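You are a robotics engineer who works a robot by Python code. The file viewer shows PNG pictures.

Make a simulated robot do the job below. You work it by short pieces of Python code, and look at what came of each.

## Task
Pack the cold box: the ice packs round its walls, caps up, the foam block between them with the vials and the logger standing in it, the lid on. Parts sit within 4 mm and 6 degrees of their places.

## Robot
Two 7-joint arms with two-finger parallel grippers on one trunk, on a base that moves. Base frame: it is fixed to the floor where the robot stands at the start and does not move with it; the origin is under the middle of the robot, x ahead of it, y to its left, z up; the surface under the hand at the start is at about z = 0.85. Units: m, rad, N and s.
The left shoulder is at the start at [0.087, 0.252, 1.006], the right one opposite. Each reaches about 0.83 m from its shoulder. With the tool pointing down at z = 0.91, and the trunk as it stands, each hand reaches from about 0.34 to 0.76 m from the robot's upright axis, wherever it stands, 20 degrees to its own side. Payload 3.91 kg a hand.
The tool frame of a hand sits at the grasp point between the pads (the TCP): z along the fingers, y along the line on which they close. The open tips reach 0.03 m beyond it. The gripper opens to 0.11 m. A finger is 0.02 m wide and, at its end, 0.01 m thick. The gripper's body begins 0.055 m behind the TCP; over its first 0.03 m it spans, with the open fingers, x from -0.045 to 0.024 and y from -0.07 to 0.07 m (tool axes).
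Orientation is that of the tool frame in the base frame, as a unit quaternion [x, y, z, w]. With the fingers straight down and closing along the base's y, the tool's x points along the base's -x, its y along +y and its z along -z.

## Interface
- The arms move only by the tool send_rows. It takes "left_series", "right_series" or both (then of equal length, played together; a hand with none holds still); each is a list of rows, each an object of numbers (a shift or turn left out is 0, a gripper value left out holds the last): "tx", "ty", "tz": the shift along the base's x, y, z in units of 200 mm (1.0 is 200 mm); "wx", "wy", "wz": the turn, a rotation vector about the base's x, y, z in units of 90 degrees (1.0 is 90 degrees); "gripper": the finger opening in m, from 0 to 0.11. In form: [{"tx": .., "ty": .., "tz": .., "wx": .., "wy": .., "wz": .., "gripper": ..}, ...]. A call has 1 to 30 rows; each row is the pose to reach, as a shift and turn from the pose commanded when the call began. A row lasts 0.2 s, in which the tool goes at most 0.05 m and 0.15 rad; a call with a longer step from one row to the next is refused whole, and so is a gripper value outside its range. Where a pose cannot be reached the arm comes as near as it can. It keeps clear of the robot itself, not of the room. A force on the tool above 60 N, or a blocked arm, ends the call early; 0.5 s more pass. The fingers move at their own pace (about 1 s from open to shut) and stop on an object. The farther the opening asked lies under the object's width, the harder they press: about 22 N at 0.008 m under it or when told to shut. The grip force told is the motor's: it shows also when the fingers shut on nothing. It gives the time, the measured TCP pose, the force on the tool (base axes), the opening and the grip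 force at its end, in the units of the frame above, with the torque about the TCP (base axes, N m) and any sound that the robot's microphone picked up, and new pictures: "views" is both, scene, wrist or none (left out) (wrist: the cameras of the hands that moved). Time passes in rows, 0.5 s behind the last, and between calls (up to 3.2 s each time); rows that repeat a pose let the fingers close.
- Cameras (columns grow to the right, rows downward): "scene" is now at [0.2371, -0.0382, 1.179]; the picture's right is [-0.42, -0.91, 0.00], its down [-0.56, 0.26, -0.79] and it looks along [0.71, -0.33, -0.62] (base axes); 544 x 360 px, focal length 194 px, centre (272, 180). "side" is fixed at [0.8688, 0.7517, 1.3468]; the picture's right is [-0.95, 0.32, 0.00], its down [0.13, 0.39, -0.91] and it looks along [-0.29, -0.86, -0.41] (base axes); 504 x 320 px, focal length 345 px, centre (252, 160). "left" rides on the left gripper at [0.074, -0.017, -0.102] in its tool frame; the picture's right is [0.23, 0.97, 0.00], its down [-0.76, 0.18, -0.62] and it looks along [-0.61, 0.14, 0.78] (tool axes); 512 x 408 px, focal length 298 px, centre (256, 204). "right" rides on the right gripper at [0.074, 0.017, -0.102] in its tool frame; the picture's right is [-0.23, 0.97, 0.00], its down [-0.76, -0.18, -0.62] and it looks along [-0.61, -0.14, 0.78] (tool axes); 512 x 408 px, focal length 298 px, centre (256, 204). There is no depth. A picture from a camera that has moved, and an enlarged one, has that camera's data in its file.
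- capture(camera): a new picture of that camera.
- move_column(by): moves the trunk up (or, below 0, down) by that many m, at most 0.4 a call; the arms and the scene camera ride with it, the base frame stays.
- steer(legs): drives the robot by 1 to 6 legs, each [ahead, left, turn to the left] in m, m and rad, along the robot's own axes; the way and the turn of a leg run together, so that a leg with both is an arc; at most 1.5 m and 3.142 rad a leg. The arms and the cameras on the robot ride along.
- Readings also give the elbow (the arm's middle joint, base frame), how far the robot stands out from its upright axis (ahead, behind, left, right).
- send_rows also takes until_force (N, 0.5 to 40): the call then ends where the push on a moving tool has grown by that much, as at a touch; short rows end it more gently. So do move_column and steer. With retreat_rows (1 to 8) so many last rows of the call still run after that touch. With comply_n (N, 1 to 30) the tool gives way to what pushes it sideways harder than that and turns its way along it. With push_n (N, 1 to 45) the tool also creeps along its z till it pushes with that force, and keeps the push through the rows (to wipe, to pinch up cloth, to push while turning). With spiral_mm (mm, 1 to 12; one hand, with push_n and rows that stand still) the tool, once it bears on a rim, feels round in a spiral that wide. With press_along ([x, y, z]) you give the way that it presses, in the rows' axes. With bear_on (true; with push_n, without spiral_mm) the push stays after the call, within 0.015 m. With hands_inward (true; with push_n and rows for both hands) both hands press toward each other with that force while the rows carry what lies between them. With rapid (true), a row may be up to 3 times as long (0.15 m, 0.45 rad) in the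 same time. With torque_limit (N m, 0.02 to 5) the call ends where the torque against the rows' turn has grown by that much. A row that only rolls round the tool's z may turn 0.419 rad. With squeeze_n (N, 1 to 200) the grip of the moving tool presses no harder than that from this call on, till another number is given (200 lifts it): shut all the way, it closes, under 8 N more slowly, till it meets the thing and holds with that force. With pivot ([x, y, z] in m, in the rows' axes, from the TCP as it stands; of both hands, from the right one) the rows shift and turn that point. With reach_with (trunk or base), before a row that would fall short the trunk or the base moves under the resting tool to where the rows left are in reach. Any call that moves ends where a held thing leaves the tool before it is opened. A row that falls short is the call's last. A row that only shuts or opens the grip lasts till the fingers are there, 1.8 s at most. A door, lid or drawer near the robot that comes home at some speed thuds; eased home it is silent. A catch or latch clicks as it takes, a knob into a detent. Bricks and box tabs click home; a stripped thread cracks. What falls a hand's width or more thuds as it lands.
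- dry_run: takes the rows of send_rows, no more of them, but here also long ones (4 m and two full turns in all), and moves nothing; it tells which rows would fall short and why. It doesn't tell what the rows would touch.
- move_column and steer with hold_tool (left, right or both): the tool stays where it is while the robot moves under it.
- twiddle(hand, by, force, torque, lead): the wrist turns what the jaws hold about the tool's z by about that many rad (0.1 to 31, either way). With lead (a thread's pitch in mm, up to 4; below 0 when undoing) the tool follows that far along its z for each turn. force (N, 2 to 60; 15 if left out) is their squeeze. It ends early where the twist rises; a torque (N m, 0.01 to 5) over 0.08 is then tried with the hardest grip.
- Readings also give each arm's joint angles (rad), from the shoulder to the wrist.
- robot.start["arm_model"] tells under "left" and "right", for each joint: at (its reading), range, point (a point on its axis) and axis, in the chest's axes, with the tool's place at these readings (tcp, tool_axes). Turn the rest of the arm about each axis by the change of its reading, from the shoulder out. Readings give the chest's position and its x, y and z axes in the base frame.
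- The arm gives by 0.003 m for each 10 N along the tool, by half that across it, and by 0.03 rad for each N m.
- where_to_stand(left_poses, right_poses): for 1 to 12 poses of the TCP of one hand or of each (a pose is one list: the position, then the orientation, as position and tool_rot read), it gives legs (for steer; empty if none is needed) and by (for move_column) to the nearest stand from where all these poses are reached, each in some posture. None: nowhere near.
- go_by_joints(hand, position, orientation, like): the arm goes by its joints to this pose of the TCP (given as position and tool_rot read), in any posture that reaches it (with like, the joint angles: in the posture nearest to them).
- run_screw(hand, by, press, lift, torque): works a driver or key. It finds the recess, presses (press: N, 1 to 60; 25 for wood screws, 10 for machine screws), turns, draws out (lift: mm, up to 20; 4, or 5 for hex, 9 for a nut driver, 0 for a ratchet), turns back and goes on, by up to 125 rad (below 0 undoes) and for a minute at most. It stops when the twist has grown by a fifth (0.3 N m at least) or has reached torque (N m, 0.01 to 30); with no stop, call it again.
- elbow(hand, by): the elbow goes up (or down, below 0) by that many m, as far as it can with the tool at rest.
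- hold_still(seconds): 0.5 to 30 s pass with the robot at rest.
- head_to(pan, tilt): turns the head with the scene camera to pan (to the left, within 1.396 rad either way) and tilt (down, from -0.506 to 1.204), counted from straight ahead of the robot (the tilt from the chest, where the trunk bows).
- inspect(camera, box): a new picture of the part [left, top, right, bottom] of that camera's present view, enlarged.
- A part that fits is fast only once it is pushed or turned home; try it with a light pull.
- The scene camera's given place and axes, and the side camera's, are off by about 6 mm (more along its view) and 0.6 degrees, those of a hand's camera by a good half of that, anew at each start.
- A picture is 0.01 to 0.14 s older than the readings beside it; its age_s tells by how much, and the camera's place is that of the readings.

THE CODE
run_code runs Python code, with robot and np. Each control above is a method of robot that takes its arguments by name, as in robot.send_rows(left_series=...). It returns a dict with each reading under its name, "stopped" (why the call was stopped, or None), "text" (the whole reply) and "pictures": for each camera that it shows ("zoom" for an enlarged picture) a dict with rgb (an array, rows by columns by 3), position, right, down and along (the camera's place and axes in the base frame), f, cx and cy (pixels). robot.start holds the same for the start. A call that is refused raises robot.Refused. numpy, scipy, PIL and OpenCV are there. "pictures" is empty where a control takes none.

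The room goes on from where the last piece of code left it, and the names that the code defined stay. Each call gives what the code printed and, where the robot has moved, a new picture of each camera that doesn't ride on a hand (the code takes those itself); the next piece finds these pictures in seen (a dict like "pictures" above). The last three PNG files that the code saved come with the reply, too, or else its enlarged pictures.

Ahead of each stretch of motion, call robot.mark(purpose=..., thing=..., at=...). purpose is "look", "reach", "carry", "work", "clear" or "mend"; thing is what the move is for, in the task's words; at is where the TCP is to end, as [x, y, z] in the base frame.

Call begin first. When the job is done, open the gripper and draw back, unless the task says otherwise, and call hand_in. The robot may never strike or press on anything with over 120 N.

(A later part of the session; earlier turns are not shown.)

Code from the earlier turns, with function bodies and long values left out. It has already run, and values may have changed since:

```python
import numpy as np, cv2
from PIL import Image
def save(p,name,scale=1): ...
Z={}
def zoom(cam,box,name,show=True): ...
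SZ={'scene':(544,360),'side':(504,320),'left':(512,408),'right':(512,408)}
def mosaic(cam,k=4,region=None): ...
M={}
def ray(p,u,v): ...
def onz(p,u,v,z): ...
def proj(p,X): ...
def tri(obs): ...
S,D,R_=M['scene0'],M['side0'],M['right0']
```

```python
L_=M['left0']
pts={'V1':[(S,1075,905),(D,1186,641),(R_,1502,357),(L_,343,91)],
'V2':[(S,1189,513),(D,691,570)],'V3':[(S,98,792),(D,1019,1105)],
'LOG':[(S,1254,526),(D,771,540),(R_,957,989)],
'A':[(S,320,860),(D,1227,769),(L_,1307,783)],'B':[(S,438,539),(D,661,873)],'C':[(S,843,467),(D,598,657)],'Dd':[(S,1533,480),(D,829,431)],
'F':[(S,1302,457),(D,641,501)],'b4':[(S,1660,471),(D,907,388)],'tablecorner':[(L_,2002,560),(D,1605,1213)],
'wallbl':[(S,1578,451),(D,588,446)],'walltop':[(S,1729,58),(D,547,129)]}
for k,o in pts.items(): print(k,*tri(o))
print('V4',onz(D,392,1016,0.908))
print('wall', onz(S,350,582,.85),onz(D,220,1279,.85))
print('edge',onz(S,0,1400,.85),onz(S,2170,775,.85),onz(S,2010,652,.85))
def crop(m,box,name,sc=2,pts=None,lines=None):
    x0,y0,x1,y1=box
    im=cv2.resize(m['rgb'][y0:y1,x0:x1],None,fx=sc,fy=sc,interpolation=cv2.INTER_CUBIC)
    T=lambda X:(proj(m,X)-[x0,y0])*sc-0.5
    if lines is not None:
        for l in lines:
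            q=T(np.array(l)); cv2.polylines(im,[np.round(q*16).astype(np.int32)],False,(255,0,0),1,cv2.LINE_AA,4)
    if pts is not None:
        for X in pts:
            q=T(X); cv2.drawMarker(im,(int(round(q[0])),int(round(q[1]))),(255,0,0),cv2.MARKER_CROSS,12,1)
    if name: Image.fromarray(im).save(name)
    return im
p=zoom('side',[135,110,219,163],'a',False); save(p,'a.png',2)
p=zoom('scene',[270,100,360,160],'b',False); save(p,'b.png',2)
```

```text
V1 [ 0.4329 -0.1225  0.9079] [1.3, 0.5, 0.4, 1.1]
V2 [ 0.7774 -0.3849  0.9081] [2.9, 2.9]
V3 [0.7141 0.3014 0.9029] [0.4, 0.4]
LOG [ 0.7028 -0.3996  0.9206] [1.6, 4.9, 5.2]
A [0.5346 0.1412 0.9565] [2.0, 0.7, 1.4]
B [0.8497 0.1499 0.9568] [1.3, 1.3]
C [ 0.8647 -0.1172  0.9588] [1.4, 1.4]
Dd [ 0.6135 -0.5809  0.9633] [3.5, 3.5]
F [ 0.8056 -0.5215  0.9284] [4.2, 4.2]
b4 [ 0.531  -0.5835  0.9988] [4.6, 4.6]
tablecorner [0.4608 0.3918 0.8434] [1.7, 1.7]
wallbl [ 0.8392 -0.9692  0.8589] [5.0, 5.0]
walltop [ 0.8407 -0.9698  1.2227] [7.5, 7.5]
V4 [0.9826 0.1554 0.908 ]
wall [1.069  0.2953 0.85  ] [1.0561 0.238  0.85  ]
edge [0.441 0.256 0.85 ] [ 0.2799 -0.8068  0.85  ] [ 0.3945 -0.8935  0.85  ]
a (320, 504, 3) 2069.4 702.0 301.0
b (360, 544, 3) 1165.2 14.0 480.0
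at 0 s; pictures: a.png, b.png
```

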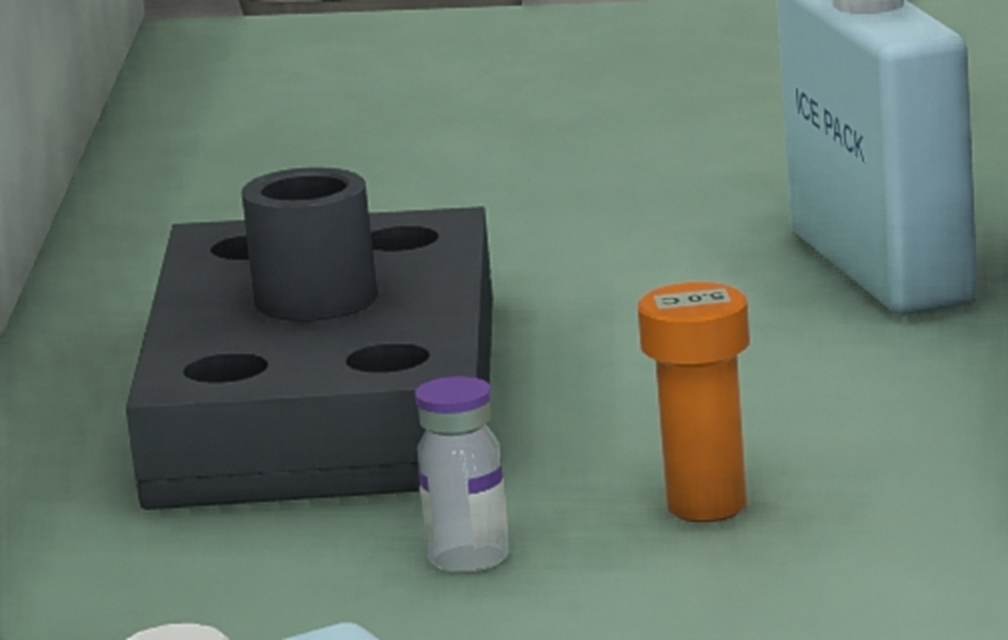

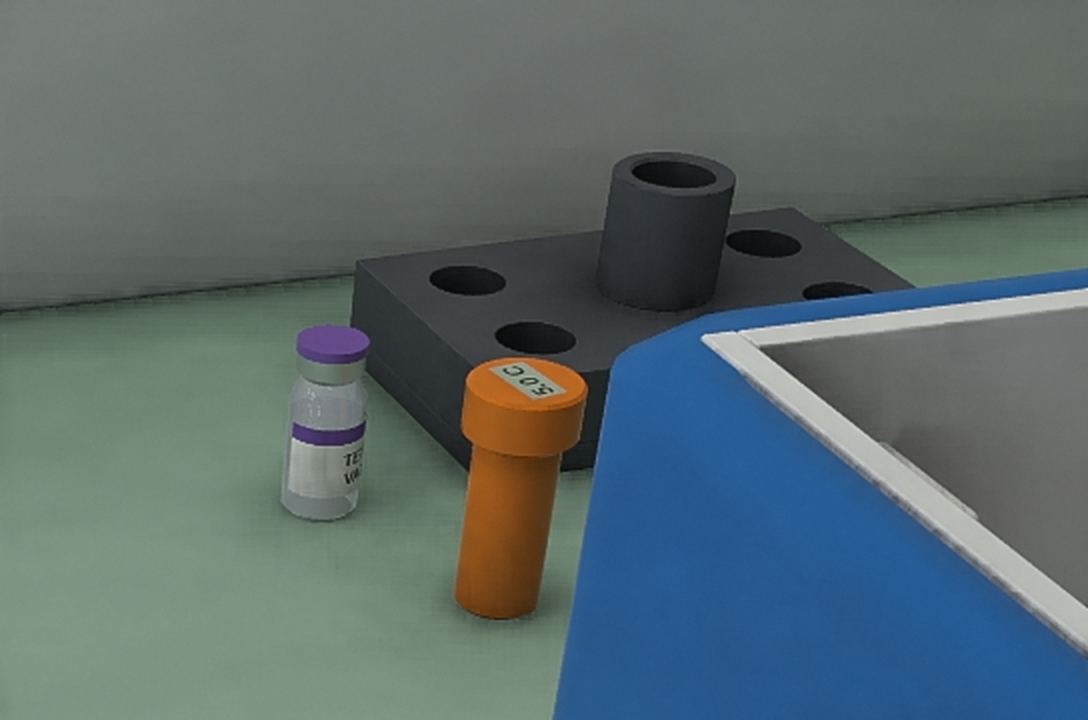

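```python
from scipy.spatial.transform import Rotation as Rot
R0=Rot.from_quat([0,1,0,0])
def down(yaw_deg,tilt_deg=0):
    # yaw about base z; tilt: fingers lean toward hand's 'ahead'
    return Rot.from_euler('z',yaw_deg,degrees=True)*Rot.from_euler('y',-tilt_deg,degrees=True)*R0
def P(x,y,z,yaw=0,tilt=0): return [x,y,z]+list(map(float,down(yaw,tilt).as_quat()))
def wts(**k):
    try:
        r=robot.where_to_stand(**k); return r['text']
    except robot.Refused as e: return 'REF '+str(e)
print('V4',wts(left_poses=[P(.98,.155,.923)]))
print('V4t',wts(left_poses=[P(.98,.155,.923,0,20)]))
print('B',wts(left_poses=[P(.85,.15,.977,-90)]))
print('A+box',wts(left_poses=[P(.535,.141,.977,0),P(.525,-.455,1.14,-90),P(.525,-.455,1.0,-90)]))
print('A+box',wts(left_poses=[P(.535,.141,.977,-95),P(.525,-.455,1.14,-10),P(.525,-.455,1.0,-10)]))
print('D+box',wts(right_poses=[P(.61,-.58,.977,0),P(.44,-.54,1.14,80),P(.44,-.54,1.0,80)]))
print('F+box',wts(right_poses=[P(.805,-.52,.93,-10),P(.458,-.443,1.11,-10),P(.458,-.443,.95,-10)]))
print('C+box',wts(right_poses=[P(.865,-.117,.977,90),P(.47,-.345,1.14,80),P(.47,-.345,1.0,80)]))
print('C+box L',wts(left_poses=[P(.865,-.117,.977,-90),P(.47,-.345,1.14,-100),P(.47,-.345,1.0,-100)]))
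print(robot.where_to_stand(left_poses=[P(.85,.15,.977,-90)]).keys())
```

```text
V4 legs: [[0.225, 0.075, 0.0], [0.0, 0.0, -1.047]]
by: 0.1
V4t legs: [[0.225, 0.0, 0.0], [0.0, 0.0, -0.524]]
by: 0.0
B legs: [[0.225, 0.0, 0.0], [0.0, 0.0, -0.262]]
by: 0.0
A+box legs: [[0.15, -0.375, 0.0]]
by: 0.1
A+box legs: [[0.15, -0.375, 0.0]]
by: 0.1
D+box legs: [[0.075, -0.15, 0.0]]
by: 0.0
F+box legs: [[0.225, 0.0, 0.0], [0.0, 0.0, 0.524]]
by: 0.1
C+box legs: [[0.225, 0.075, 0.0], [0.0, 0.0, 0.262]]
by: 0.0
C+box L legs: [[0.225, -0.075, 0.0], [0.0, 0.0, -0.524]]
by: 0.1
dict_keys(['stopped', 'text', 'legs', 'by', 'pictures'])
at 0 s; pictures: scene, side
```

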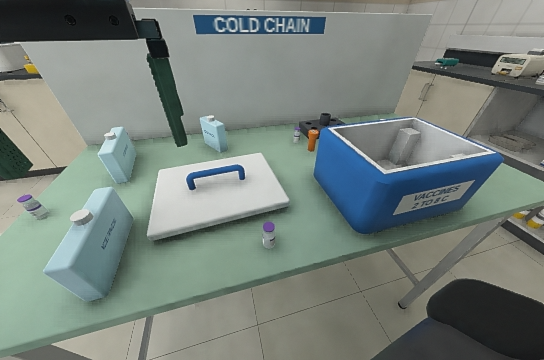

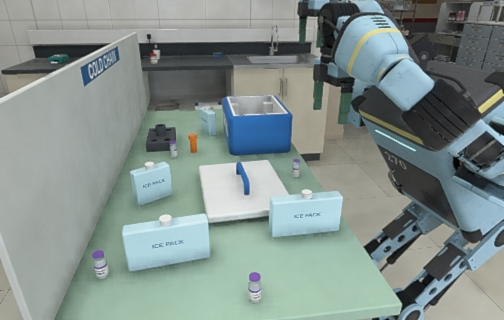

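```python
st=robot.start
def toolT(r,h): return np.array(r[h+'_position']),Rot.from_quat(r[h+'_tool_rot'])
for h,m in (('left',L_),('right',R_)):
    p,Rr=toolT(st,h)
    print(h,'cam in tool',Rr.inv().apply(m['position']-p),Rr.inv().apply(m['right']),Rr.inv().apply(m['down']),Rr.inv().apply(m['along']))
    tips=np.array([[x,y,0.03] for y in(-.055,.055) for x in (.01,-.01)])
    print(proj(m,p+Rr.apply(tips)))
    if h=='left': print('scene',proj(S,p+Rr.apply(tips)))
    print('side',proj(D,p+Rr.apply(tips)))
a=np.hstack([crop(R_,(480,620,680,820),None,3),crop(R_,(1400,450,1600,650),None,3)])
b=np.hstack([crop(L_,(400,430,600,630),None,3),crop(L_,(1330,610,1530,810),None,3)])
Image.fromarray(np.vstack([a,b])).save('a.png')
print(st['left_position'],st['left_tool_rot'],st['left_joint angles'])
```

```text
left cam in tool [ 0.0731 -0.0183 -0.1006] [ 0.2284  0.9736 -0.    ] [-0.7617  0.1786 -0.6228] [-0.6064  0.1423  0.7824]
[[ 581.6247  465.3831]
 [ 581.1012  617.4394]
 [1473.3922  656.9555]
 [1406.5641  780.1589]]
scene [[669.7954 597.4665]
 [666.69   561.3839]
 [ 20.2072 723.6214]
 [ 75.3562 667.7296]]
side [[1287.2069  446.6107]
 [1259.7316  449.4093]
 [1380.1211  497.9943]
 [1350.0536  501.4981]]
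right cam in tool [ 0.0719  0.0188 -0.1018] [-0.227   0.9739  0.0031] [-0.7628 -0.1759 -0.6224] [-0.6055 -0.1436  0.7828]
[[ 571.6126  644.1668]
 [ 638.2761  768.2085]
 [1461.449   453.927 ]
 [1462.2105  606.8606]]
side [[1222.0164  182.7989]
 [1200.1762  183.6457]
 [1286.889   197.6745]
 [1263.4207  198.68  ]]
[0.4309, 0.0379, 1.1203] [-0.001, 1.0, -0.001, 0.0] [2.667, 0.246, -1.23, 1.515, 2.058, -2.011, 1.464]
at 0 s; pictures: a.png
```

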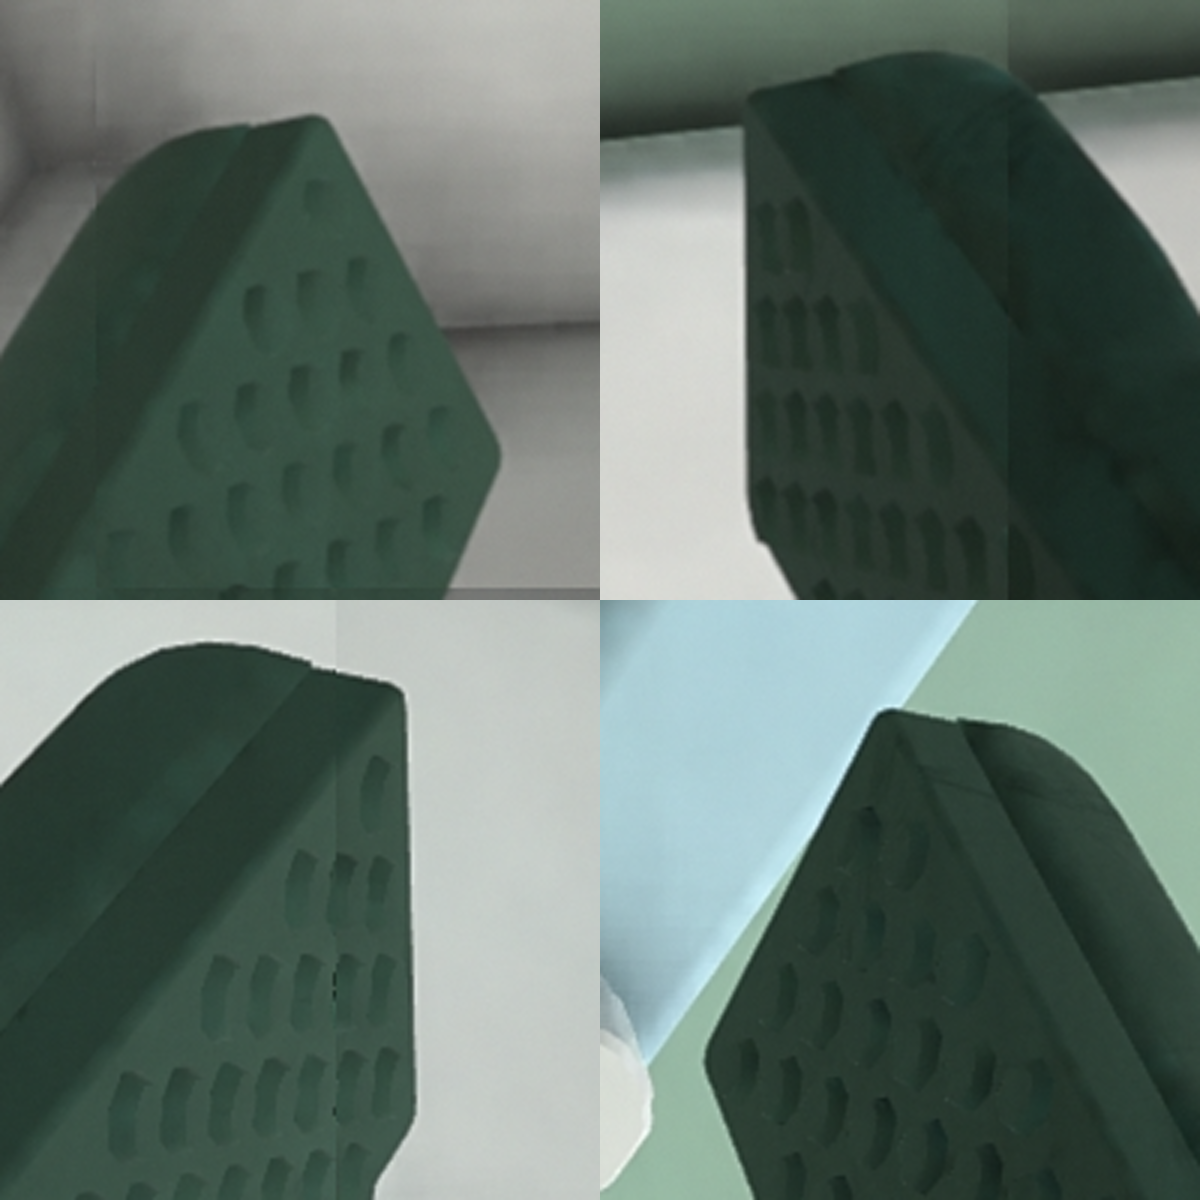

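```python
from scipy.optimize import least_squares
from scipy.ndimage import map_coordinates, gaussian_filter1d
def snap_pts(m,Q,N,w=6,pol=None,minG=2.0):
    img=m['rgb'].astype(np.float32); out=[]
    s=np.arange(-w-3,w+3.01,0.25)
    for q,n in zip(Q,N):
        t=np.array([-n[1],n[0]])
        pr=0
        for o in(-2,-1,0,1,2):
            xy=q[None]+s[:,None]*n[None]+o*t-0.5
            pr=pr+np.stack([map_coordinates(img[...,c],[xy[:,1],xy[:,0]],order=1,mode='nearest') for c in range(3)],1)/5
        g=gaussian_filter1d(pr,4,axis=0,order=1)*4
        g=np.linalg.norm(g,axis=1) if pol is None else g@np.array(pol,float)
        g[np.abs(s)>w]=0; i=np.argmax(g)
        if g[i]>minG and abs(s[i])<w-0.1: out.append(q+s[i]*n)
    return np.array(out).reshape(-1,2)
def snap(m,a,b,w=6,n=10,pol=None):
    a=np.array(a,float);b=np.array(b,float);d=(b-a)/np.linalg.norm(b-a);nn=np.array([-d[1],d[0]])
    Q=a+np.linspace(0,1,n)[:,None]*(b-a); E=snap_pts(m,Q,[nn]*n,w,pol)
    t=(E-a)@d;o=(E-a)@nn
    r=least_squares(lambda c:c[0]+c[1]*t/100-o,[np.median(o),0],loss='cauchy',f_scale=0.5)
    ok=np.abs(r.fun)<1.5
    if ok.sum()<n*0.6: print('weak edge',a,b,ok.sum())
    tt=np.array([0,np.linalg.norm(b-a)])
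    return a+tt[:,None]*d+(r.x[0]+r.x[1]*tt/100)[:,None]*nn
PR={};X={};OBS={}
def par(n,v,s):
    v=np.atleast_1d(np.array(v,float));PR[n]=(v.copy(),np.ones_like(v)*s);X[n]=v.copy()
for c,(a,b) in dict(scene=(.006,.0105),side=(.006,.0105),left=(.0035,.006),right=(.0035,.006)).items():
    par('cam_'+c,np.zeros(7),np.array([a,a,a*1.5,b,b,b,0.002]))
def addview(name):
    s=1e-5 if M[name]['cam']=='side' else 1
    par('v_'+name,np.zeros(6),s*np.array([.0007]*3+[.0015]*3))
def cam(name,x=None):
    x=x or X; m=M[name]; e=x['cam_'+m['cam']]; v=x.get('v_'+name,np.zeros(6))
    A=np.stack([m['right'],m['down'],m['along']],1)
    B=cv2.Rodrigues(v[3:6].copy())[0]@A@cv2.Rodrigues(e[3:6].copy())[0]
    return dict(position=m['position']+A@e[:3]+v[:3],right=B[:,0],down=B[:,1],along=B[:,2],f=m['f']*(1+e[6]),cx=m['cx'],cy=m['cy'],rgb=m['rgb'])
def rays(c,uv):
    uv=np.atleast_2d(uv); d=c['along']+np.outer((uv[:,0]-c['cx'])/c['f'],c['right'])+np.outer((uv[:,1]-c['cy'])/c['f'],c['down']); return d
def o_pt(view,key,fn,uv,s=1.5): OBS[(view,key)]=lambda x,c:(proj(c,fn(x))-np.array(uv)).ravel()/s
def o_line(view,key,fn,uv,s=1.0):
    # fn -> a,b[,r]: line or silhouette of a cylinder of radius r
    def f(x,c):
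        z=fn(x);a,b=z[0],z[1];r=z[2] if len(z)>2 else 0
        d=rays(c,uv);u=(b-a)/np.linalg.norm(b-a);n=np.cross(d,u);nn=np.linalg.norm(n,axis=1);w=a-c['position']
        dist=n@w/nn; depth=np.abs(n@np.cross(w,u))/nn**2
        if len(z)>2: dist=np.abs(dist)-r if len(z)==3 else dist*np.sign((n@(a-z[3])))*-1-r
        return dist/depth*c['f']/s
    OBS[(view,key)]=f
def o_circ(view,key,fn,uv,s=1.0):
    def f(x,c):
        C,r=fn(x);d=rays(c,uv);Q=c['position']+d*((C[2]-c['position'][2])/d[:,2])[:,None]
        v=Q-C;rr=np.linalg.norm(v,axis=1);v=v/rr[:,None];N=C+v*r;q=proj(c,N)
        t=proj(c,N+np.cross([0,0,1e-4],v))-q;t/=np.linalg.norm(t,axis=1)[:,None]
        e=uv-q;return (e[:,0]*t[:,1]-e[:,1]*t[:,0])/s*np.sqrt(min(1,5/len(uv)))
    OBS[(view,key)]=f
def solve(free=None,views=None,verbose=True,thr=2.5):
    names=[n for n in PR if free is None or n in free]; idx=np.cumsum([0]+[len(X[n]) for n in names])
    obs={k:f for k,f in OBS.items() if views is None or k[0] in views}
    class Tr(dict):
        def __getitem__(s,k): s.u.add(k); return dict.__getitem__(s,k)
    dep={}
    for k,f in obs.items():
        t=Tr(X);t.u=set();n=len(f(t,cam(k[0]) if k[0] else None))
        if k[0]: t.u|={'cam_'+M[k[0]]['cam'],'v_'+k[0]}
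        if t.u&set(names): dep[k]=(t.u,n)
    keys=list(dep); off=dict(zip(keys,np.cumsum([0]+[dep[k][1] for k in keys]))); no=sum(dep[k][1] for k in keys)
    mu=np.concatenate([PR[n][0] for n in names]);sg=np.concatenate([PR[n][1] for n in names])
    def unp(z):
        x=dict(X);v=mu+z*sg
        for i,n in enumerate(names): x[n]=v[idx[i]:idx[i+1]]
        return x
    def ev(x,ks):
        cs={};o={}
        for k in ks:
            if k[0] not in cs: cs[k[0]]=cam(k[0],x) if k[0] else None
            o[k]=obs[k](x,cs[k[0]])
        return o
    z=(np.concatenate([X[n] for n in names])-mu)/sg
    for it in range(15):
        o=ev(unp(z),keys);r=np.concatenate([o[k] for k in keys]);J=np.zeros((no,len(z)))
        for i,n in enumerate(names):
            ks=[k for k in keys if n in dep[k][0]]
            for j in range(idx[i],idx[i+1]):
                h=1e-6/sg[j];z2=z.copy();z2[j]+=h;o2=ev(unp(z2),ks)
                for k in ks: J[off[k]:off[k]+dep[k][1],j]=(o2[k]-o[k])/h
        w=1/np.sqrt(1+(r/2.5)**2) if it>1 else np.ones(no)
        Hh=J.T@(J*w[:,None])+np.eye(len(z));dz=-np.linalg.solve(Hh,J.T@(w*r)+z);z=z+dz
        if it>3 and np.abs(dz*sg).max()<3e-5: break
    X.update(unp(z));o=ev(X,keys);sd=np.sqrt(np.diag(np.linalg.inv(Hh)))*sg
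    for i,n in enumerate(names): SD[n]=sd[idx[i]:idx[i+1]]
    if verbose:
        print('rms',np.sqrt(np.mean(np.concatenate(list(o.values()))**2)),'it',it)
        for k in keys:
            if np.abs(o[k]).max()>thr: print(' bad',k,o[k].round(1)[:8])
SD={}
def show(*ns):
    for n in ns: print(n,X[n],'+-',(SD.get(n,0*X[n])*1000).round(1))
for v in M: addview(v)
def loc(p,q):  # p: x,y,yaw ; q local xyz (z absolute)
    q=np.asarray(q,float);c,s=np.cos(p[2]),np.sin(p[2]);return np.stack([p[0]+c*q[...,0]-s*q[...,1],p[1]+s*q[...,0]+c*q[...,1],q[...,2]],-1)
par('box',[.458,-.443,-.16],.1);par('boxd',[.0935,.123,.008,.999],.02)  # half x, half y (white outer), rim width, z
par('post',[.052,.082,.965,.87],.02); par('zt',.85,.01)
def boxedge(side,inner):
    def f(x):
        a,b,t,z=x['boxd']
        if inner:a-=t;b-=t
        q={'n':[[-a,-b,z],[-a,b,z]],'f':[[a,-b,z],[a,b,z]],'l':[[-a,b,z],[a,b,z]],'r':[[-a,-b,z],[a,-b,z]]}[side]
        return tuple(loc(x['box'],q))
    return f
def bl(v,side,inner,a,b,w=5,s=1.0): o_line(v,'box'+side+str(inner),boxedge(side,inner),snap(M[v],a,b,w),s)
def bc(v,sx,sy,uv): o_pt(v,'boxc%d%d'%(sx,sy),lambda x:loc(x['box'],[sx*x['boxd'][0],sy*x['boxd'][1],x['boxd'][3]]),uv)
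crop(S,(1280,440,2040,740),'a.png',2);crop(D,(880,360,1190,480),'b.png',4)
a=np.hstack([crop(R_,(160,440,460,600),None,2),crop(R_,(800,410,1040,570),None,2)])
b=np.hstack([crop(R_,(330,760,630,920),None,2),crop(R_,(800,750,1040,910),None,2)])
Image.fromarray(np.vstack([a,b])).save('c.png')
```

```text
at 0 s; pictures: a.png, b.png, c.png
```

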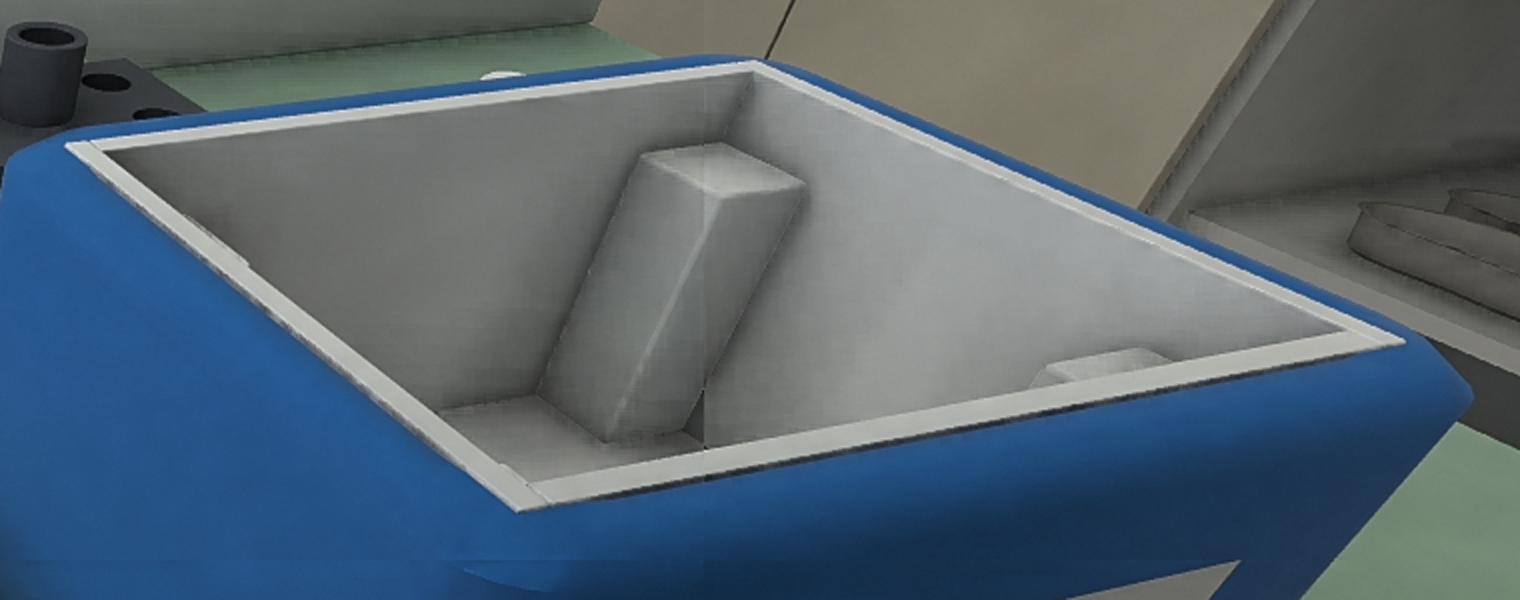

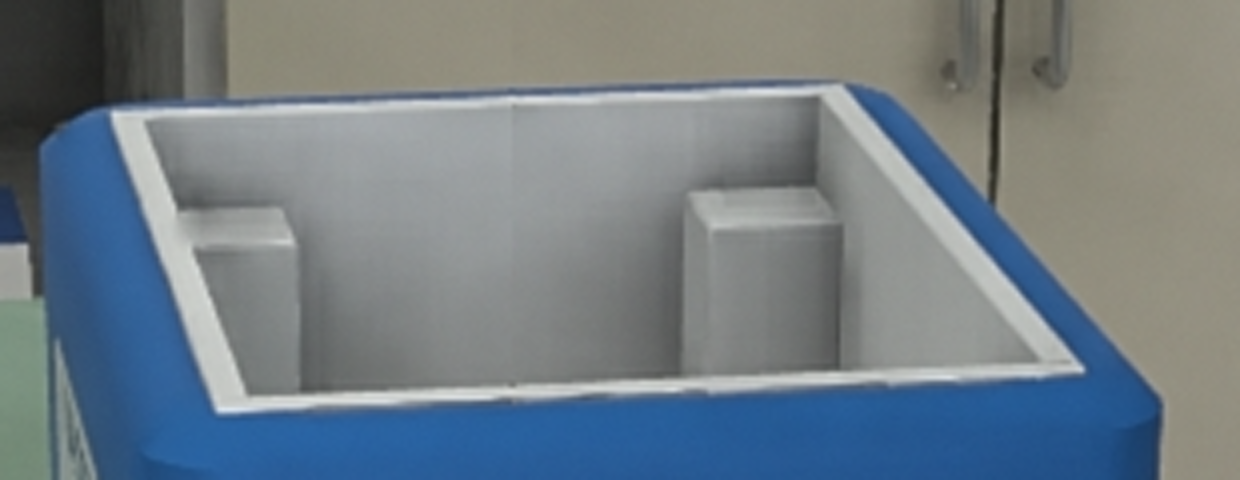

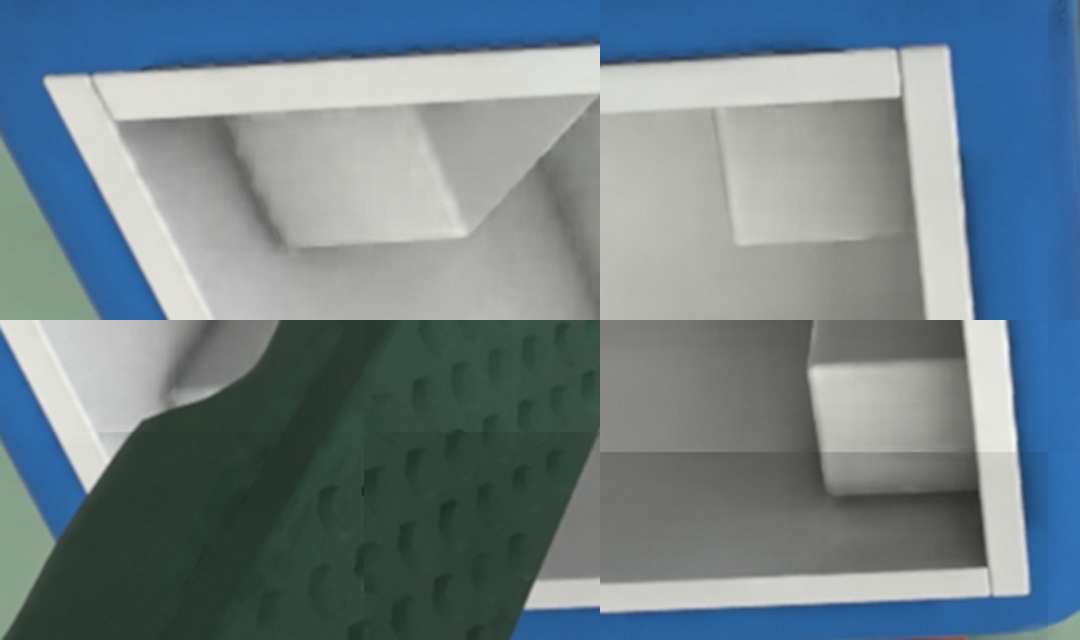

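```python
def bi(v,sx,sy,uv,s=1.5): o_pt(v,'boxi%d%d'%(sx,sy),lambda x:loc(x['box'],[sx*(x['boxd'][0]-x['boxd'][2]),sy*(x['boxd'][1]-x['boxd'][2]),x['boxd'][3]]),uv,s)
def bp(v,sx,sy,kind,lev,uv,s=2.5):
    def f(x):
        a,b=x['post'][:2]
        if kind=='x':a=x['boxd'][0]-x['boxd'][2]
        if kind=='y':b=x['boxd'][1]-x['boxd'][2]
        return loc(x['box'],[sx*a,sy*b,x['post'][2+lev]])
    o_pt(v,'post%d%d%s%d'%(sx,sy,kind,lev),f,uv,s)
v='scene0'
bc(v,1,1,(1312,512));bc(v,1,-1,(1659,470));bc(v,-1,-1,(1983.5,610.5));bc(v,-1,1,(1540,696.5))
bi(v,1,1,(1331,515.5));bi(v,-1,-1,(1952,605.5));bi(v,1,-1,(1657,475.5));bi(v,-1,1,(1544,681))
bp(v,1,-1,'i',0,(1640,539));bp(v,1,-1,'x',0,(1600,517));bp(v,1,-1,'y',0,(1683.5,532));bp(v,1,-1,'i',1,(1584,662));bp(v,1,-1,'x',1,(1549,637))
v='side0'
bc(v,1,-1,(907.5,388));bc(v,-1,-1,(1090.5,381));bc(v,-1,1,(1151.5,453));bc(v,1,1,(934,463.3))
bi(v,1,-1,(916.5,390));bi(v,-1,-1,(1085,384));bi(v,1,1,(941.5,459));bi(v,-1,1,(1139,450.5));bp(v,-1,-1,'i',0,(1057.3,417));bp(v,1,-1,'i',0,(954.5,421))
v='right0'
bc(v,-1,-1,(182,478));bc(v,-1,1,(974.5,432.3));bc(v,1,1,(1014.5,886.5));bi(v,-1,-1,(219,500.5));bi(v,-1,1,(950.5,458));bi(v,1,1,(993.5,873.5))
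bp(v,-1,-1,'i',0,(394,558.5));bp(v,-1,1,'i',0,(868,533));bp(v,1,1,'i',0,(904,772));bp(v,1,1,'i',1,(921,655),4);bp(v,1,1,'x',0,(913,838));bp(v,-1,-1,'y',0,(303,564))
# free landmarks
nm={id(S):'scene0',id(D):'side0',id(R_):'right0',id(L_):'left0'}
def landmark(k,o,s=1.5):
    par('p_'+k,tri([(cam(a),u,w) for a,u,w in o])[0],.1)
    for a,u,w in o: o_pt(a,'p_'+k,lambda x:x['p_'+k],(u,w),s)
landmark('walltop',[('scene0',1729,58),('side0',547,129)],3)
landmark('s1',[('scene0',771,59),('side0',321,270)]);landmark('s2',[('scene0',786,137),('side0',337,347)])
landmark('s3',[('scene0',1304,67),('side0',471,185)]);landmark('s4',[('scene0',1296,135),('side0',479,238)])
landmark('l1',[('scene0',1614,785),('right0',850,336)]);landmark('l2',[('scene0',1570,861),('right0',864,293)])
landmark('l3',[('scene0',1900,720),('right0',348,367)]);landmark('l4',[('scene0',1840,793),('right0',408,323)])
# fingers
par('fing',[.01,.055,.03],np.array([.0015,.001,.001]))
def tipf(h,sx,sy,view):
    m=M[view]; sg=1 if h=='right' else -1
    def f(x):
        p,Rr=toolT(st,h); v=x['v_'+h+'0']; q=Rr.apply([sx*x['fing'][0],sy*x['fing'][1],x['fing'][2]]); c=M[h+'0']['position']
        return c+cv2.Rodrigues(v[3:6].copy())[0]@(p+q-c)+v[:3]+x['tn_'+h]
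    return f
par('tn_left',np.zeros(3),.001);par('tn_right',np.zeros(3),.001)
for (sx,sy),uv in zip([(1,-1),(-1,-1),(1,1),(-1,1)],[(587.5,656),(648,771),(1447.5,479),(1450,624)]): o_pt('right0','tip%d%d'%(sx,sy),tipf('right',sx,sy,'right0'),uv,2)
for (sx,sy),uv in zip([(1,-1),(-1,-1),(1,1),(-1,1)],[(535,458),(539,603),(1423,644),(1364,764)]): o_pt('left0','tip%d%d'%(sx,sy),tipf('left',sx,sy,'left0'),uv,2)
o_pt('scene0','tipa',tipf('left',1,-1,'left0'),(710,589),3);o_pt('scene0','tipb',tipf('left',-1,1,'left0'),(134,659),3);o_pt('scene0','tipc',tipf('left',1,1,'left0'),(78,713),4)
# things
par('packd',[.015,.08,.05,.945,.004,.957,.012],np.array([.01,.02,.02,.02,.002,.02,.005]))  # half thick, half long, half short, top z, r, cap z, cap r
par('A',[.5346,.1412,np.radians(70)],np.array([.05,.05,.5]));par('B',[.85,.15,np.radians(80)],np.array([.05,.05,.5]))
par('C',[.865,-.117,np.radians(110)],np.array([.05,.05,.5]));par('Dd',[.6135,-.581,np.radians(10)],np.array([.05,.05,.5]))
par('lid',[.6,-.07,-.2],np.array([.05,.05,.5]));par('lidd',[.1,.135,.878,.863,.004],np.array([.02,.02,.01,.01,.002]))
par('viald',[.907,.011,.0125],.01);par('logd',[.921,.015,.011],.01)
for k,q in dict(V1=(.433,-.1225),V2=(.777,-.385),V3=(.714,.301),V4=(.983,.155),LOG=(.703,-.40)).items(): par(k,q,.05)
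def rbox(k,x):
    if k in('A','B','C','Dd'):
        d=x['packd'];r=d[4];a,b,z0,z1=d[0],d[1] if k in 'AB' else d[2],x['zt'][0],d[3]
    elif k=='lid': a,b,z1,z0,r=x['lidd']
    q=np.array([[i*(a-r),j*(b-r),z] for i in(-1,1) for j in(-1,1) for z in(z0+r,z1-r)])
    return loc(x[k],q),r
EDG=[(i,j) for i in range(8) for j in range(i+1,8) if bin(i^j).count('1')==1]
def sil(view,k,a,b,w=6,s=1.0,fn=None,pol=None):
    fn=fn or (lambda x:rbox(k,x))
    uv=snap(M[view],a,b,w,pol=pol);c=cam(view);Cn,r=fn(X);q=proj(c,Cn)
    from scipy.spatial import ConvexHull
    hv=ConvexHull(q).vertices;ce=q.mean(0);d=uv[1]-uv[0];n=np.array([-d[1],d[0]]);n/=np.linalg.norm(n)
    if n@(uv.mean(0)-ce)<0:n=-n
    best=None
    for i,j in zip(hv,np.roll(hv,1)):
        e=q[j]-q[i];ne=np.array([-e[1],e[0]])/np.linalg.norm(e)
        if ne@(q[i]-ce)<0: ne=-ne
        sc=ne@n-np.linalg.norm((q[i]+q[j])/2-uv.mean(0))/2000
        if best is None or sc>best[0]:best=(sc,i,j)
    _,i,j=best
    def f(x):
        Cn,r=fn(x);return Cn[i],Cn[j],r,Cn.mean(0)
    o_line(view,'%s_e%d%d_%d'%(k,i,j,a[0]),f,uv,s)
def ccen(v,k,uv,s=1.5):
    dn,i={'V':('viald',0),'L':('logd',0)}.get(k[0],('packd',5))
    o_pt(v,k+'_c',lambda x:np.array([x[k][0],x[k][1],x[dn][i]]),uv,s)
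for k in ['V1','V2','V3','LOG','A','B','C','Dd']:
    for p,u,w in pts[k]: ccen(nm[id(p)],k,(u,w),2.5)
ccen('side0','V4',(392,1016))
solve()
for e in [((592,925),(633,700)),((650,677),(1030,612)),((1052,620),(1152,785)),((630,959),(1140,829))]: sil('scene0','lid',*e)
for e in [((810,662),(930,653)),((1080,652),(1150,768)),((850,890),(1070,864)),((799,700),(824,850))]: sil('side0','lid',*e)
for e in [((101,290),(147,660)),((170,256),(1050,541)),((1080,600),(918,980))]: sil('left0','lid',*e,w=5)
for e in [((1280,540),(1276,870)),((1300,903),(1520,886)),((1987,475),(1872,765)),((1560,480),(1940,439))]: sil('right0','lid',*e,w=5)
for e in [((185,1097),(335,1200)),((438,1170),(531,890)),((460,760),(528,865)),((180,1068),(282,912)),((332,830),(374,765))]: sil('scene0','A',*e)
for e in [((1370,800),(1358,910)),((1100,950),(1340,927)),((1078,870),(1077,925)),((1260,772),(1345,766))]: sil('side0','A',*e)
for e in [((1325,385),(1122,748)),((1118,775),(1132,915)),((1420,410),(1497,520)),((1497,550),(1435,638)),((1300,828),(1222,938)),((1145,934),(1200,948))]: sil('left0','A',*e)
for e in [((398,628),(462,726)),((521,712),(543,632)),((497,520),(540,605)),((395,607),(420,564))]: sil('scene0','B',*e)
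for e in [((492,950),(512,1065)),((535,1084),(825,1034)),((833,890),(839,1010)),((505,900),(630,883)),((695,873),(810,857))]: sil('side0','B',*e)
for e in [((801,485),(820,562)),((828,576),(875,606)),((898,505),(909,590))]: sil('scene0','C',*e)
for e in [((522,700),(538,800)),((565,821),(682,784)),((679,672),(689,770))]: sil('side0','C',*e)
for e in [((801,450),(804,505)),((808,517),(835,540)),((862,460),(864,532))]: sil('side0','Dd',*e,w=4)
for e in [((570,973),(622,957))]: sil('right0','Dd',*e,w=4)
solve();show(*[n for n in X if n[:2]!='p_'])
```

```text
rms 0.3578616101262777 it 4
rms 1.1697644664903373 it 5
 bad ('side0', 'A_e04_1078') [-18.    1.6]
cam_scene [-0.0049  0.0024 -0.0074 -0.0022  0.0062  0.0014 -0.    ] +- [1.3 1.4 1.6 1.9 2.3 2.  1.6]
cam_side [ 0.0023  0.0003  0.006  -0.0051 -0.0003 -0.0041 -0.0005] +- [2.6 1.9 4.7 1.1 2.1 1.3 1.9]
cam_left [ 0.0047  0.001  -0.0033 -0.0056  0.0025  0.0039  0.0006] +- [1.  1.1 1.4 3.  2.4 1.7 1.8]
cam_right [ 0.0005 -0.001  -0.0063 -0.0034 -0.0018 -0.0067  0.0001] +- [1.  1.1 1.6 2.5 2.4 1.7 1.9]
v_scene0 [-0.      0.0001  0.     -0.      0.0001 -0.0001] +- [0.7 0.7 0.7 1.5 1.5 1.5]
v_side0 [-0. -0. -0.  0.  0.  0.] +- [0. 0. 0. 0. 0. 0.]
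v_right0 [ 0.0002  0.0001  0.     -0.0001 -0.0003 -0.0001] +- [0.7 0.7 0.7 1.4 1.4 1.4]
v_left0 [-0.0001 -0.0001  0.      0.0002 -0.0002 -0.0001] +- [0.7 0.7 0.7 1.4 1.4 1.4]
box [ 0.4569 -0.4467 -0.1639] +- [1.4 1.8 2.2]
boxd [0.0947 0.1267 0.0081 0.9934] +- [0.5 0.7 0.2 1.5]
post [0.0521 0.0847 0.9691 0.8765] +- [0.5 0.6 1.7 2.3]
zt [0.8495] +- [1.9]
fing [0.0098 0.0557 0.0301] +- [0.1 0.4 0.9]
tn_left [-0.0001 -0.0006 -0.0001] +- [0.9 0.9 0.9]
tn_right [ 0.0005  0.     -0.0001] +- [0.9 0.9 0.9]
packd [0.0169 0.0833 0.0508 0.9467 0.0091 0.9561 0.012 ] +- [0.3 0.4 0.5 1.7 1.1 1.7 5. ]
A [0.5355 0.1485 1.42  ] +- [1.5 1.5 2.8]
B [0.8462 0.1545 1.5261] +- [2.5 1.8 4.2]
C [ 0.8624 -0.1133  1.938 ] +- [ 2.6  1.4 10. ]
Dd [ 0.6112 -0.5885  0.1811] +- [ 2.   2.9 12. ]
lid [ 0.6215 -0.069  -0.1064] +- [1.7 1.1 2.1]
lidd [0.1123 0.1447 0.8792 0.8595 0.0039] +- [0.6 0.7 2.  2.  1.8]
viald [0.9031 0.011  0.0125] +- [ 1.8 10.  10. ]
logd [0.9169 0.015  0.011 ] +- [ 2.3 10.  10. ]
V1 [ 0.4326 -0.1195] +- [1.2 1.1]
V2 [ 0.7761 -0.3843] +- [2.9 3. ]
V3 [0.7118 0.3059] +- [2.3 2.4]
V4 [0.9788 0.1562] +- [3.1 2.5]
LOG [ 0.7035 -0.4004] +- [2.6 2.2]
at 0 s; pictures: none, as the robot has not moved
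```

```python
del OBS[('side0','A_e04_1078')]
par('foam',[.805,-.522,-.17],np.array([.05,.05,.5]));par('foamd',[.05,.082,.885,.025,.05,.014,.925,.02,.013],.02) # hx,hy,ztop,holex,holey,holer,tube z,tube ro,ri
def fp(v,key,kind,sx,sy,uv,s=1.5):
    def f(x):
        d=x['foamd'];q={'c':[sx*d[0],sy*d[1],d[2]],'b':[sx*d[0],sy*d[1],x['zt'][0]],'h':[sx*d[3],sy*d[4],d[2]],'t':[0,0,d[6]]}[kind]
        return loc(x['foam'],q)
    o_pt(v,key+kind+str((sx,sy)),f,uv,s)
za=lambda u,v:((135+u/12)*4,(109.833+v/12)*4); zb=lambda u,v:((269.667+u/12)*4,(100+v/12)*4)
for kind,sx,sy,uv in [('c',1,1,(127,406)),('c',1,-1,(173,224)),('c',-1,-1,(485,207)),('b',1,1,(140,509)),('h',1,1,(226,367)),('h',-1,1,(388,357)),('h',-1,-1,(402,238)),('t',0,0,(304,187))]: fp('side0','f',kind,sx,sy,za(*uv),1)
for kind,sx,sy,uv in [('c',1,1,(356,261)),('c',1,-1,(794,207)),('h',1,1,(467,280)),('h',-1,1,(535,337)),('h',1,-1,(764,243)),('t',0,0,(673,174))]: fp('scene0','f',kind,sx,sy,zb(*uv),1)
def vcyl(v,key,k,dn,i,uv,s=1): o_line(v,key,lambda x:(np.array([x[k][0],x[k][1],0.85]),np.array([x[k][0],x[k][1],0.95]),x[dn][i]),np.array(uv,float),s)
vcyl('side0','tube','foam','foamd',7,[za(243,195),za(367,190),za(254,295),za(378,290)])
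vcyl('scene0','tube','foam','foamd',7,[zb(611,178),zb(736,180),zb(597,280),zb(717,285)])
vcyl('side0','logh','LOG','logd',1,[za(639,310),za(748,305)]);vcyl('scene0','logh','LOG','logd',1,[zb(465,390),zb(587,392)])
vcyl('side0','logb','LOG','logd',2,[za(657,375),za(738,372),za(667,500),za(746,500)]);vcyl('scene0','logb','LOG','logd',2,[zb(472,460),zb(561,462),zb(455,590),zb(540,592)])
vcyl('side0','vh','V2','viald',1,[za(416,397),za(490,395)]);vcyl('side0','vb','V2','viald',2,[za(419,470),za(501,465),za(427,550),za(509,548)])
vcyl('scene0','vb1','V1','viald',2,[(1050,945),(1102,945)])
def snapcirc(v,fn,a0=0,a1=360,n=24,w=5,pol=None):
    c=cam(v);C,r=fn(X);t=np.radians(np.linspace(a0,a1,n,endpoint=(a1-a0)<360))
    P3=lambda t:C+r*np.stack([np.cos(t),np.sin(t),0*t],1)
    q=proj(c,P3(t));tt=proj(c,P3(t+.01))-q;N=np.stack([-tt[:,1],tt[:,0]],1);N/=np.linalg.norm(N,axis=1)[:,None]
    N*=np.sign(((q-proj(c,C))*N).sum(1))[:,None]
    return snap_pts(M[v],q,N,w,pol)
def topc(k):
    if k[0]=='V': return lambda x:(np.array([x[k][0],x[k][1],x['viald'][0]]),x['viald'][1])
    if k[0]=='L': return lambda x:(np.array([x[k][0],x[k][1],x['logd'][0]]),x['logd'][1])
    return lambda x:(np.array([x[k][0],x[k][1],x['packd'][5]]),x['packd'][6])
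vcyl('side0','capA','A','packd',6,[(1205,775),(1249,775)]);vcyl('side0','capB','B','packd',6,[(636,878),(687,880)]);vcyl('left0','capA','A','packd',6,[(1260,775),(1346,765)])
solve();show('zt','box','boxd','post','packd','A','B','C','Dd','lid','lidd','foam','foamd','viald','logd')
def circ3(C,r,n=40): t=np.linspace(0,2*np.pi,n);return C+r*np.stack([np.cos(t),np.sin(t),0*t],1)
def wire(p,a,b,z0,z1):
    q=loc(p,[[i*a,j*b,z] for i in(-1,1) for j in(-1,1) for z in(z0,z1)]);return [q[[i,j]] for i,j in EDG]
def packwire(k):
    d=X['packd'];C,r=topc(k)(X);return wire(X[k],d[0],d[1] if k in 'AB' else d[2],X['zt'][0],d[3])+[circ3(C,r),circ3(C-[0,0,d[5]-d[3]],r)]
crop(cam('side0'),(1050,730,1400,980),'a.png',3,lines=packwire('A'))
crop(cam('scene0'),(150,720,560,1220),'b.png',2,lines=packwire('A'))
p=zoom('scene',[55,200,110,236],'c',False); save(p,'c.png',1.5)
```

```text
rms 0.4011522524521297 it 4
zt [0.8494] +- [1.9]
box [ 0.457  -0.4466 -0.1638] +- [1.4 1.8 2.2]
boxd [0.0948 0.1268 0.0081 0.9932] +- [0.5 0.7 0.2 1.5]
post [0.0521 0.0847 0.9689 0.8762] +- [0.5 0.6 1.7 2.3]
packd [0.0168 0.0833 0.0508 0.9464 0.0087 0.9559 0.0119] +- [0.3 0.4 0.5 1.7 1.  1.7 0.2]
A [0.5358 0.1489 1.4209] +- [1.4 1.5 2.7]
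B [0.8466 0.1549 1.526 ] +- [2.5 1.8 4.2]
C [ 0.8625 -0.113   1.9381] +- [ 2.5  1.4 10. ]
Dd [ 0.6114 -0.5885  0.1825] +- [ 1.9  2.9 11.9]
lid [ 0.6217 -0.0687 -0.1063] +- [1.7 1.1 2.1]
lidd [0.1123 0.1447 0.879  0.8594 0.0037] +- [0.6 0.7 2.  2.  1.8]
foam [ 0.8043 -0.5246 -0.1384] +- [2.5 2.3 5.1]
foamd [0.0506 0.0824 0.8837 0.024  0.0549 0.014  0.9212 0.0189 0.013 ] +- [ 0.5  0.8  1.9  0.5  0.7 20.   1.9  0.3 20. ]
viald [0.903  0.0103 0.0119] +- [1.8 0.6 0.3]
logd [0.9166 0.0159 0.0118] +- [2.1 0.4 0.3]
c (360, 544, 3) 1920.8 2146.3 -195.9
at 0 s; pictures: a.png, b.png, c.png
```

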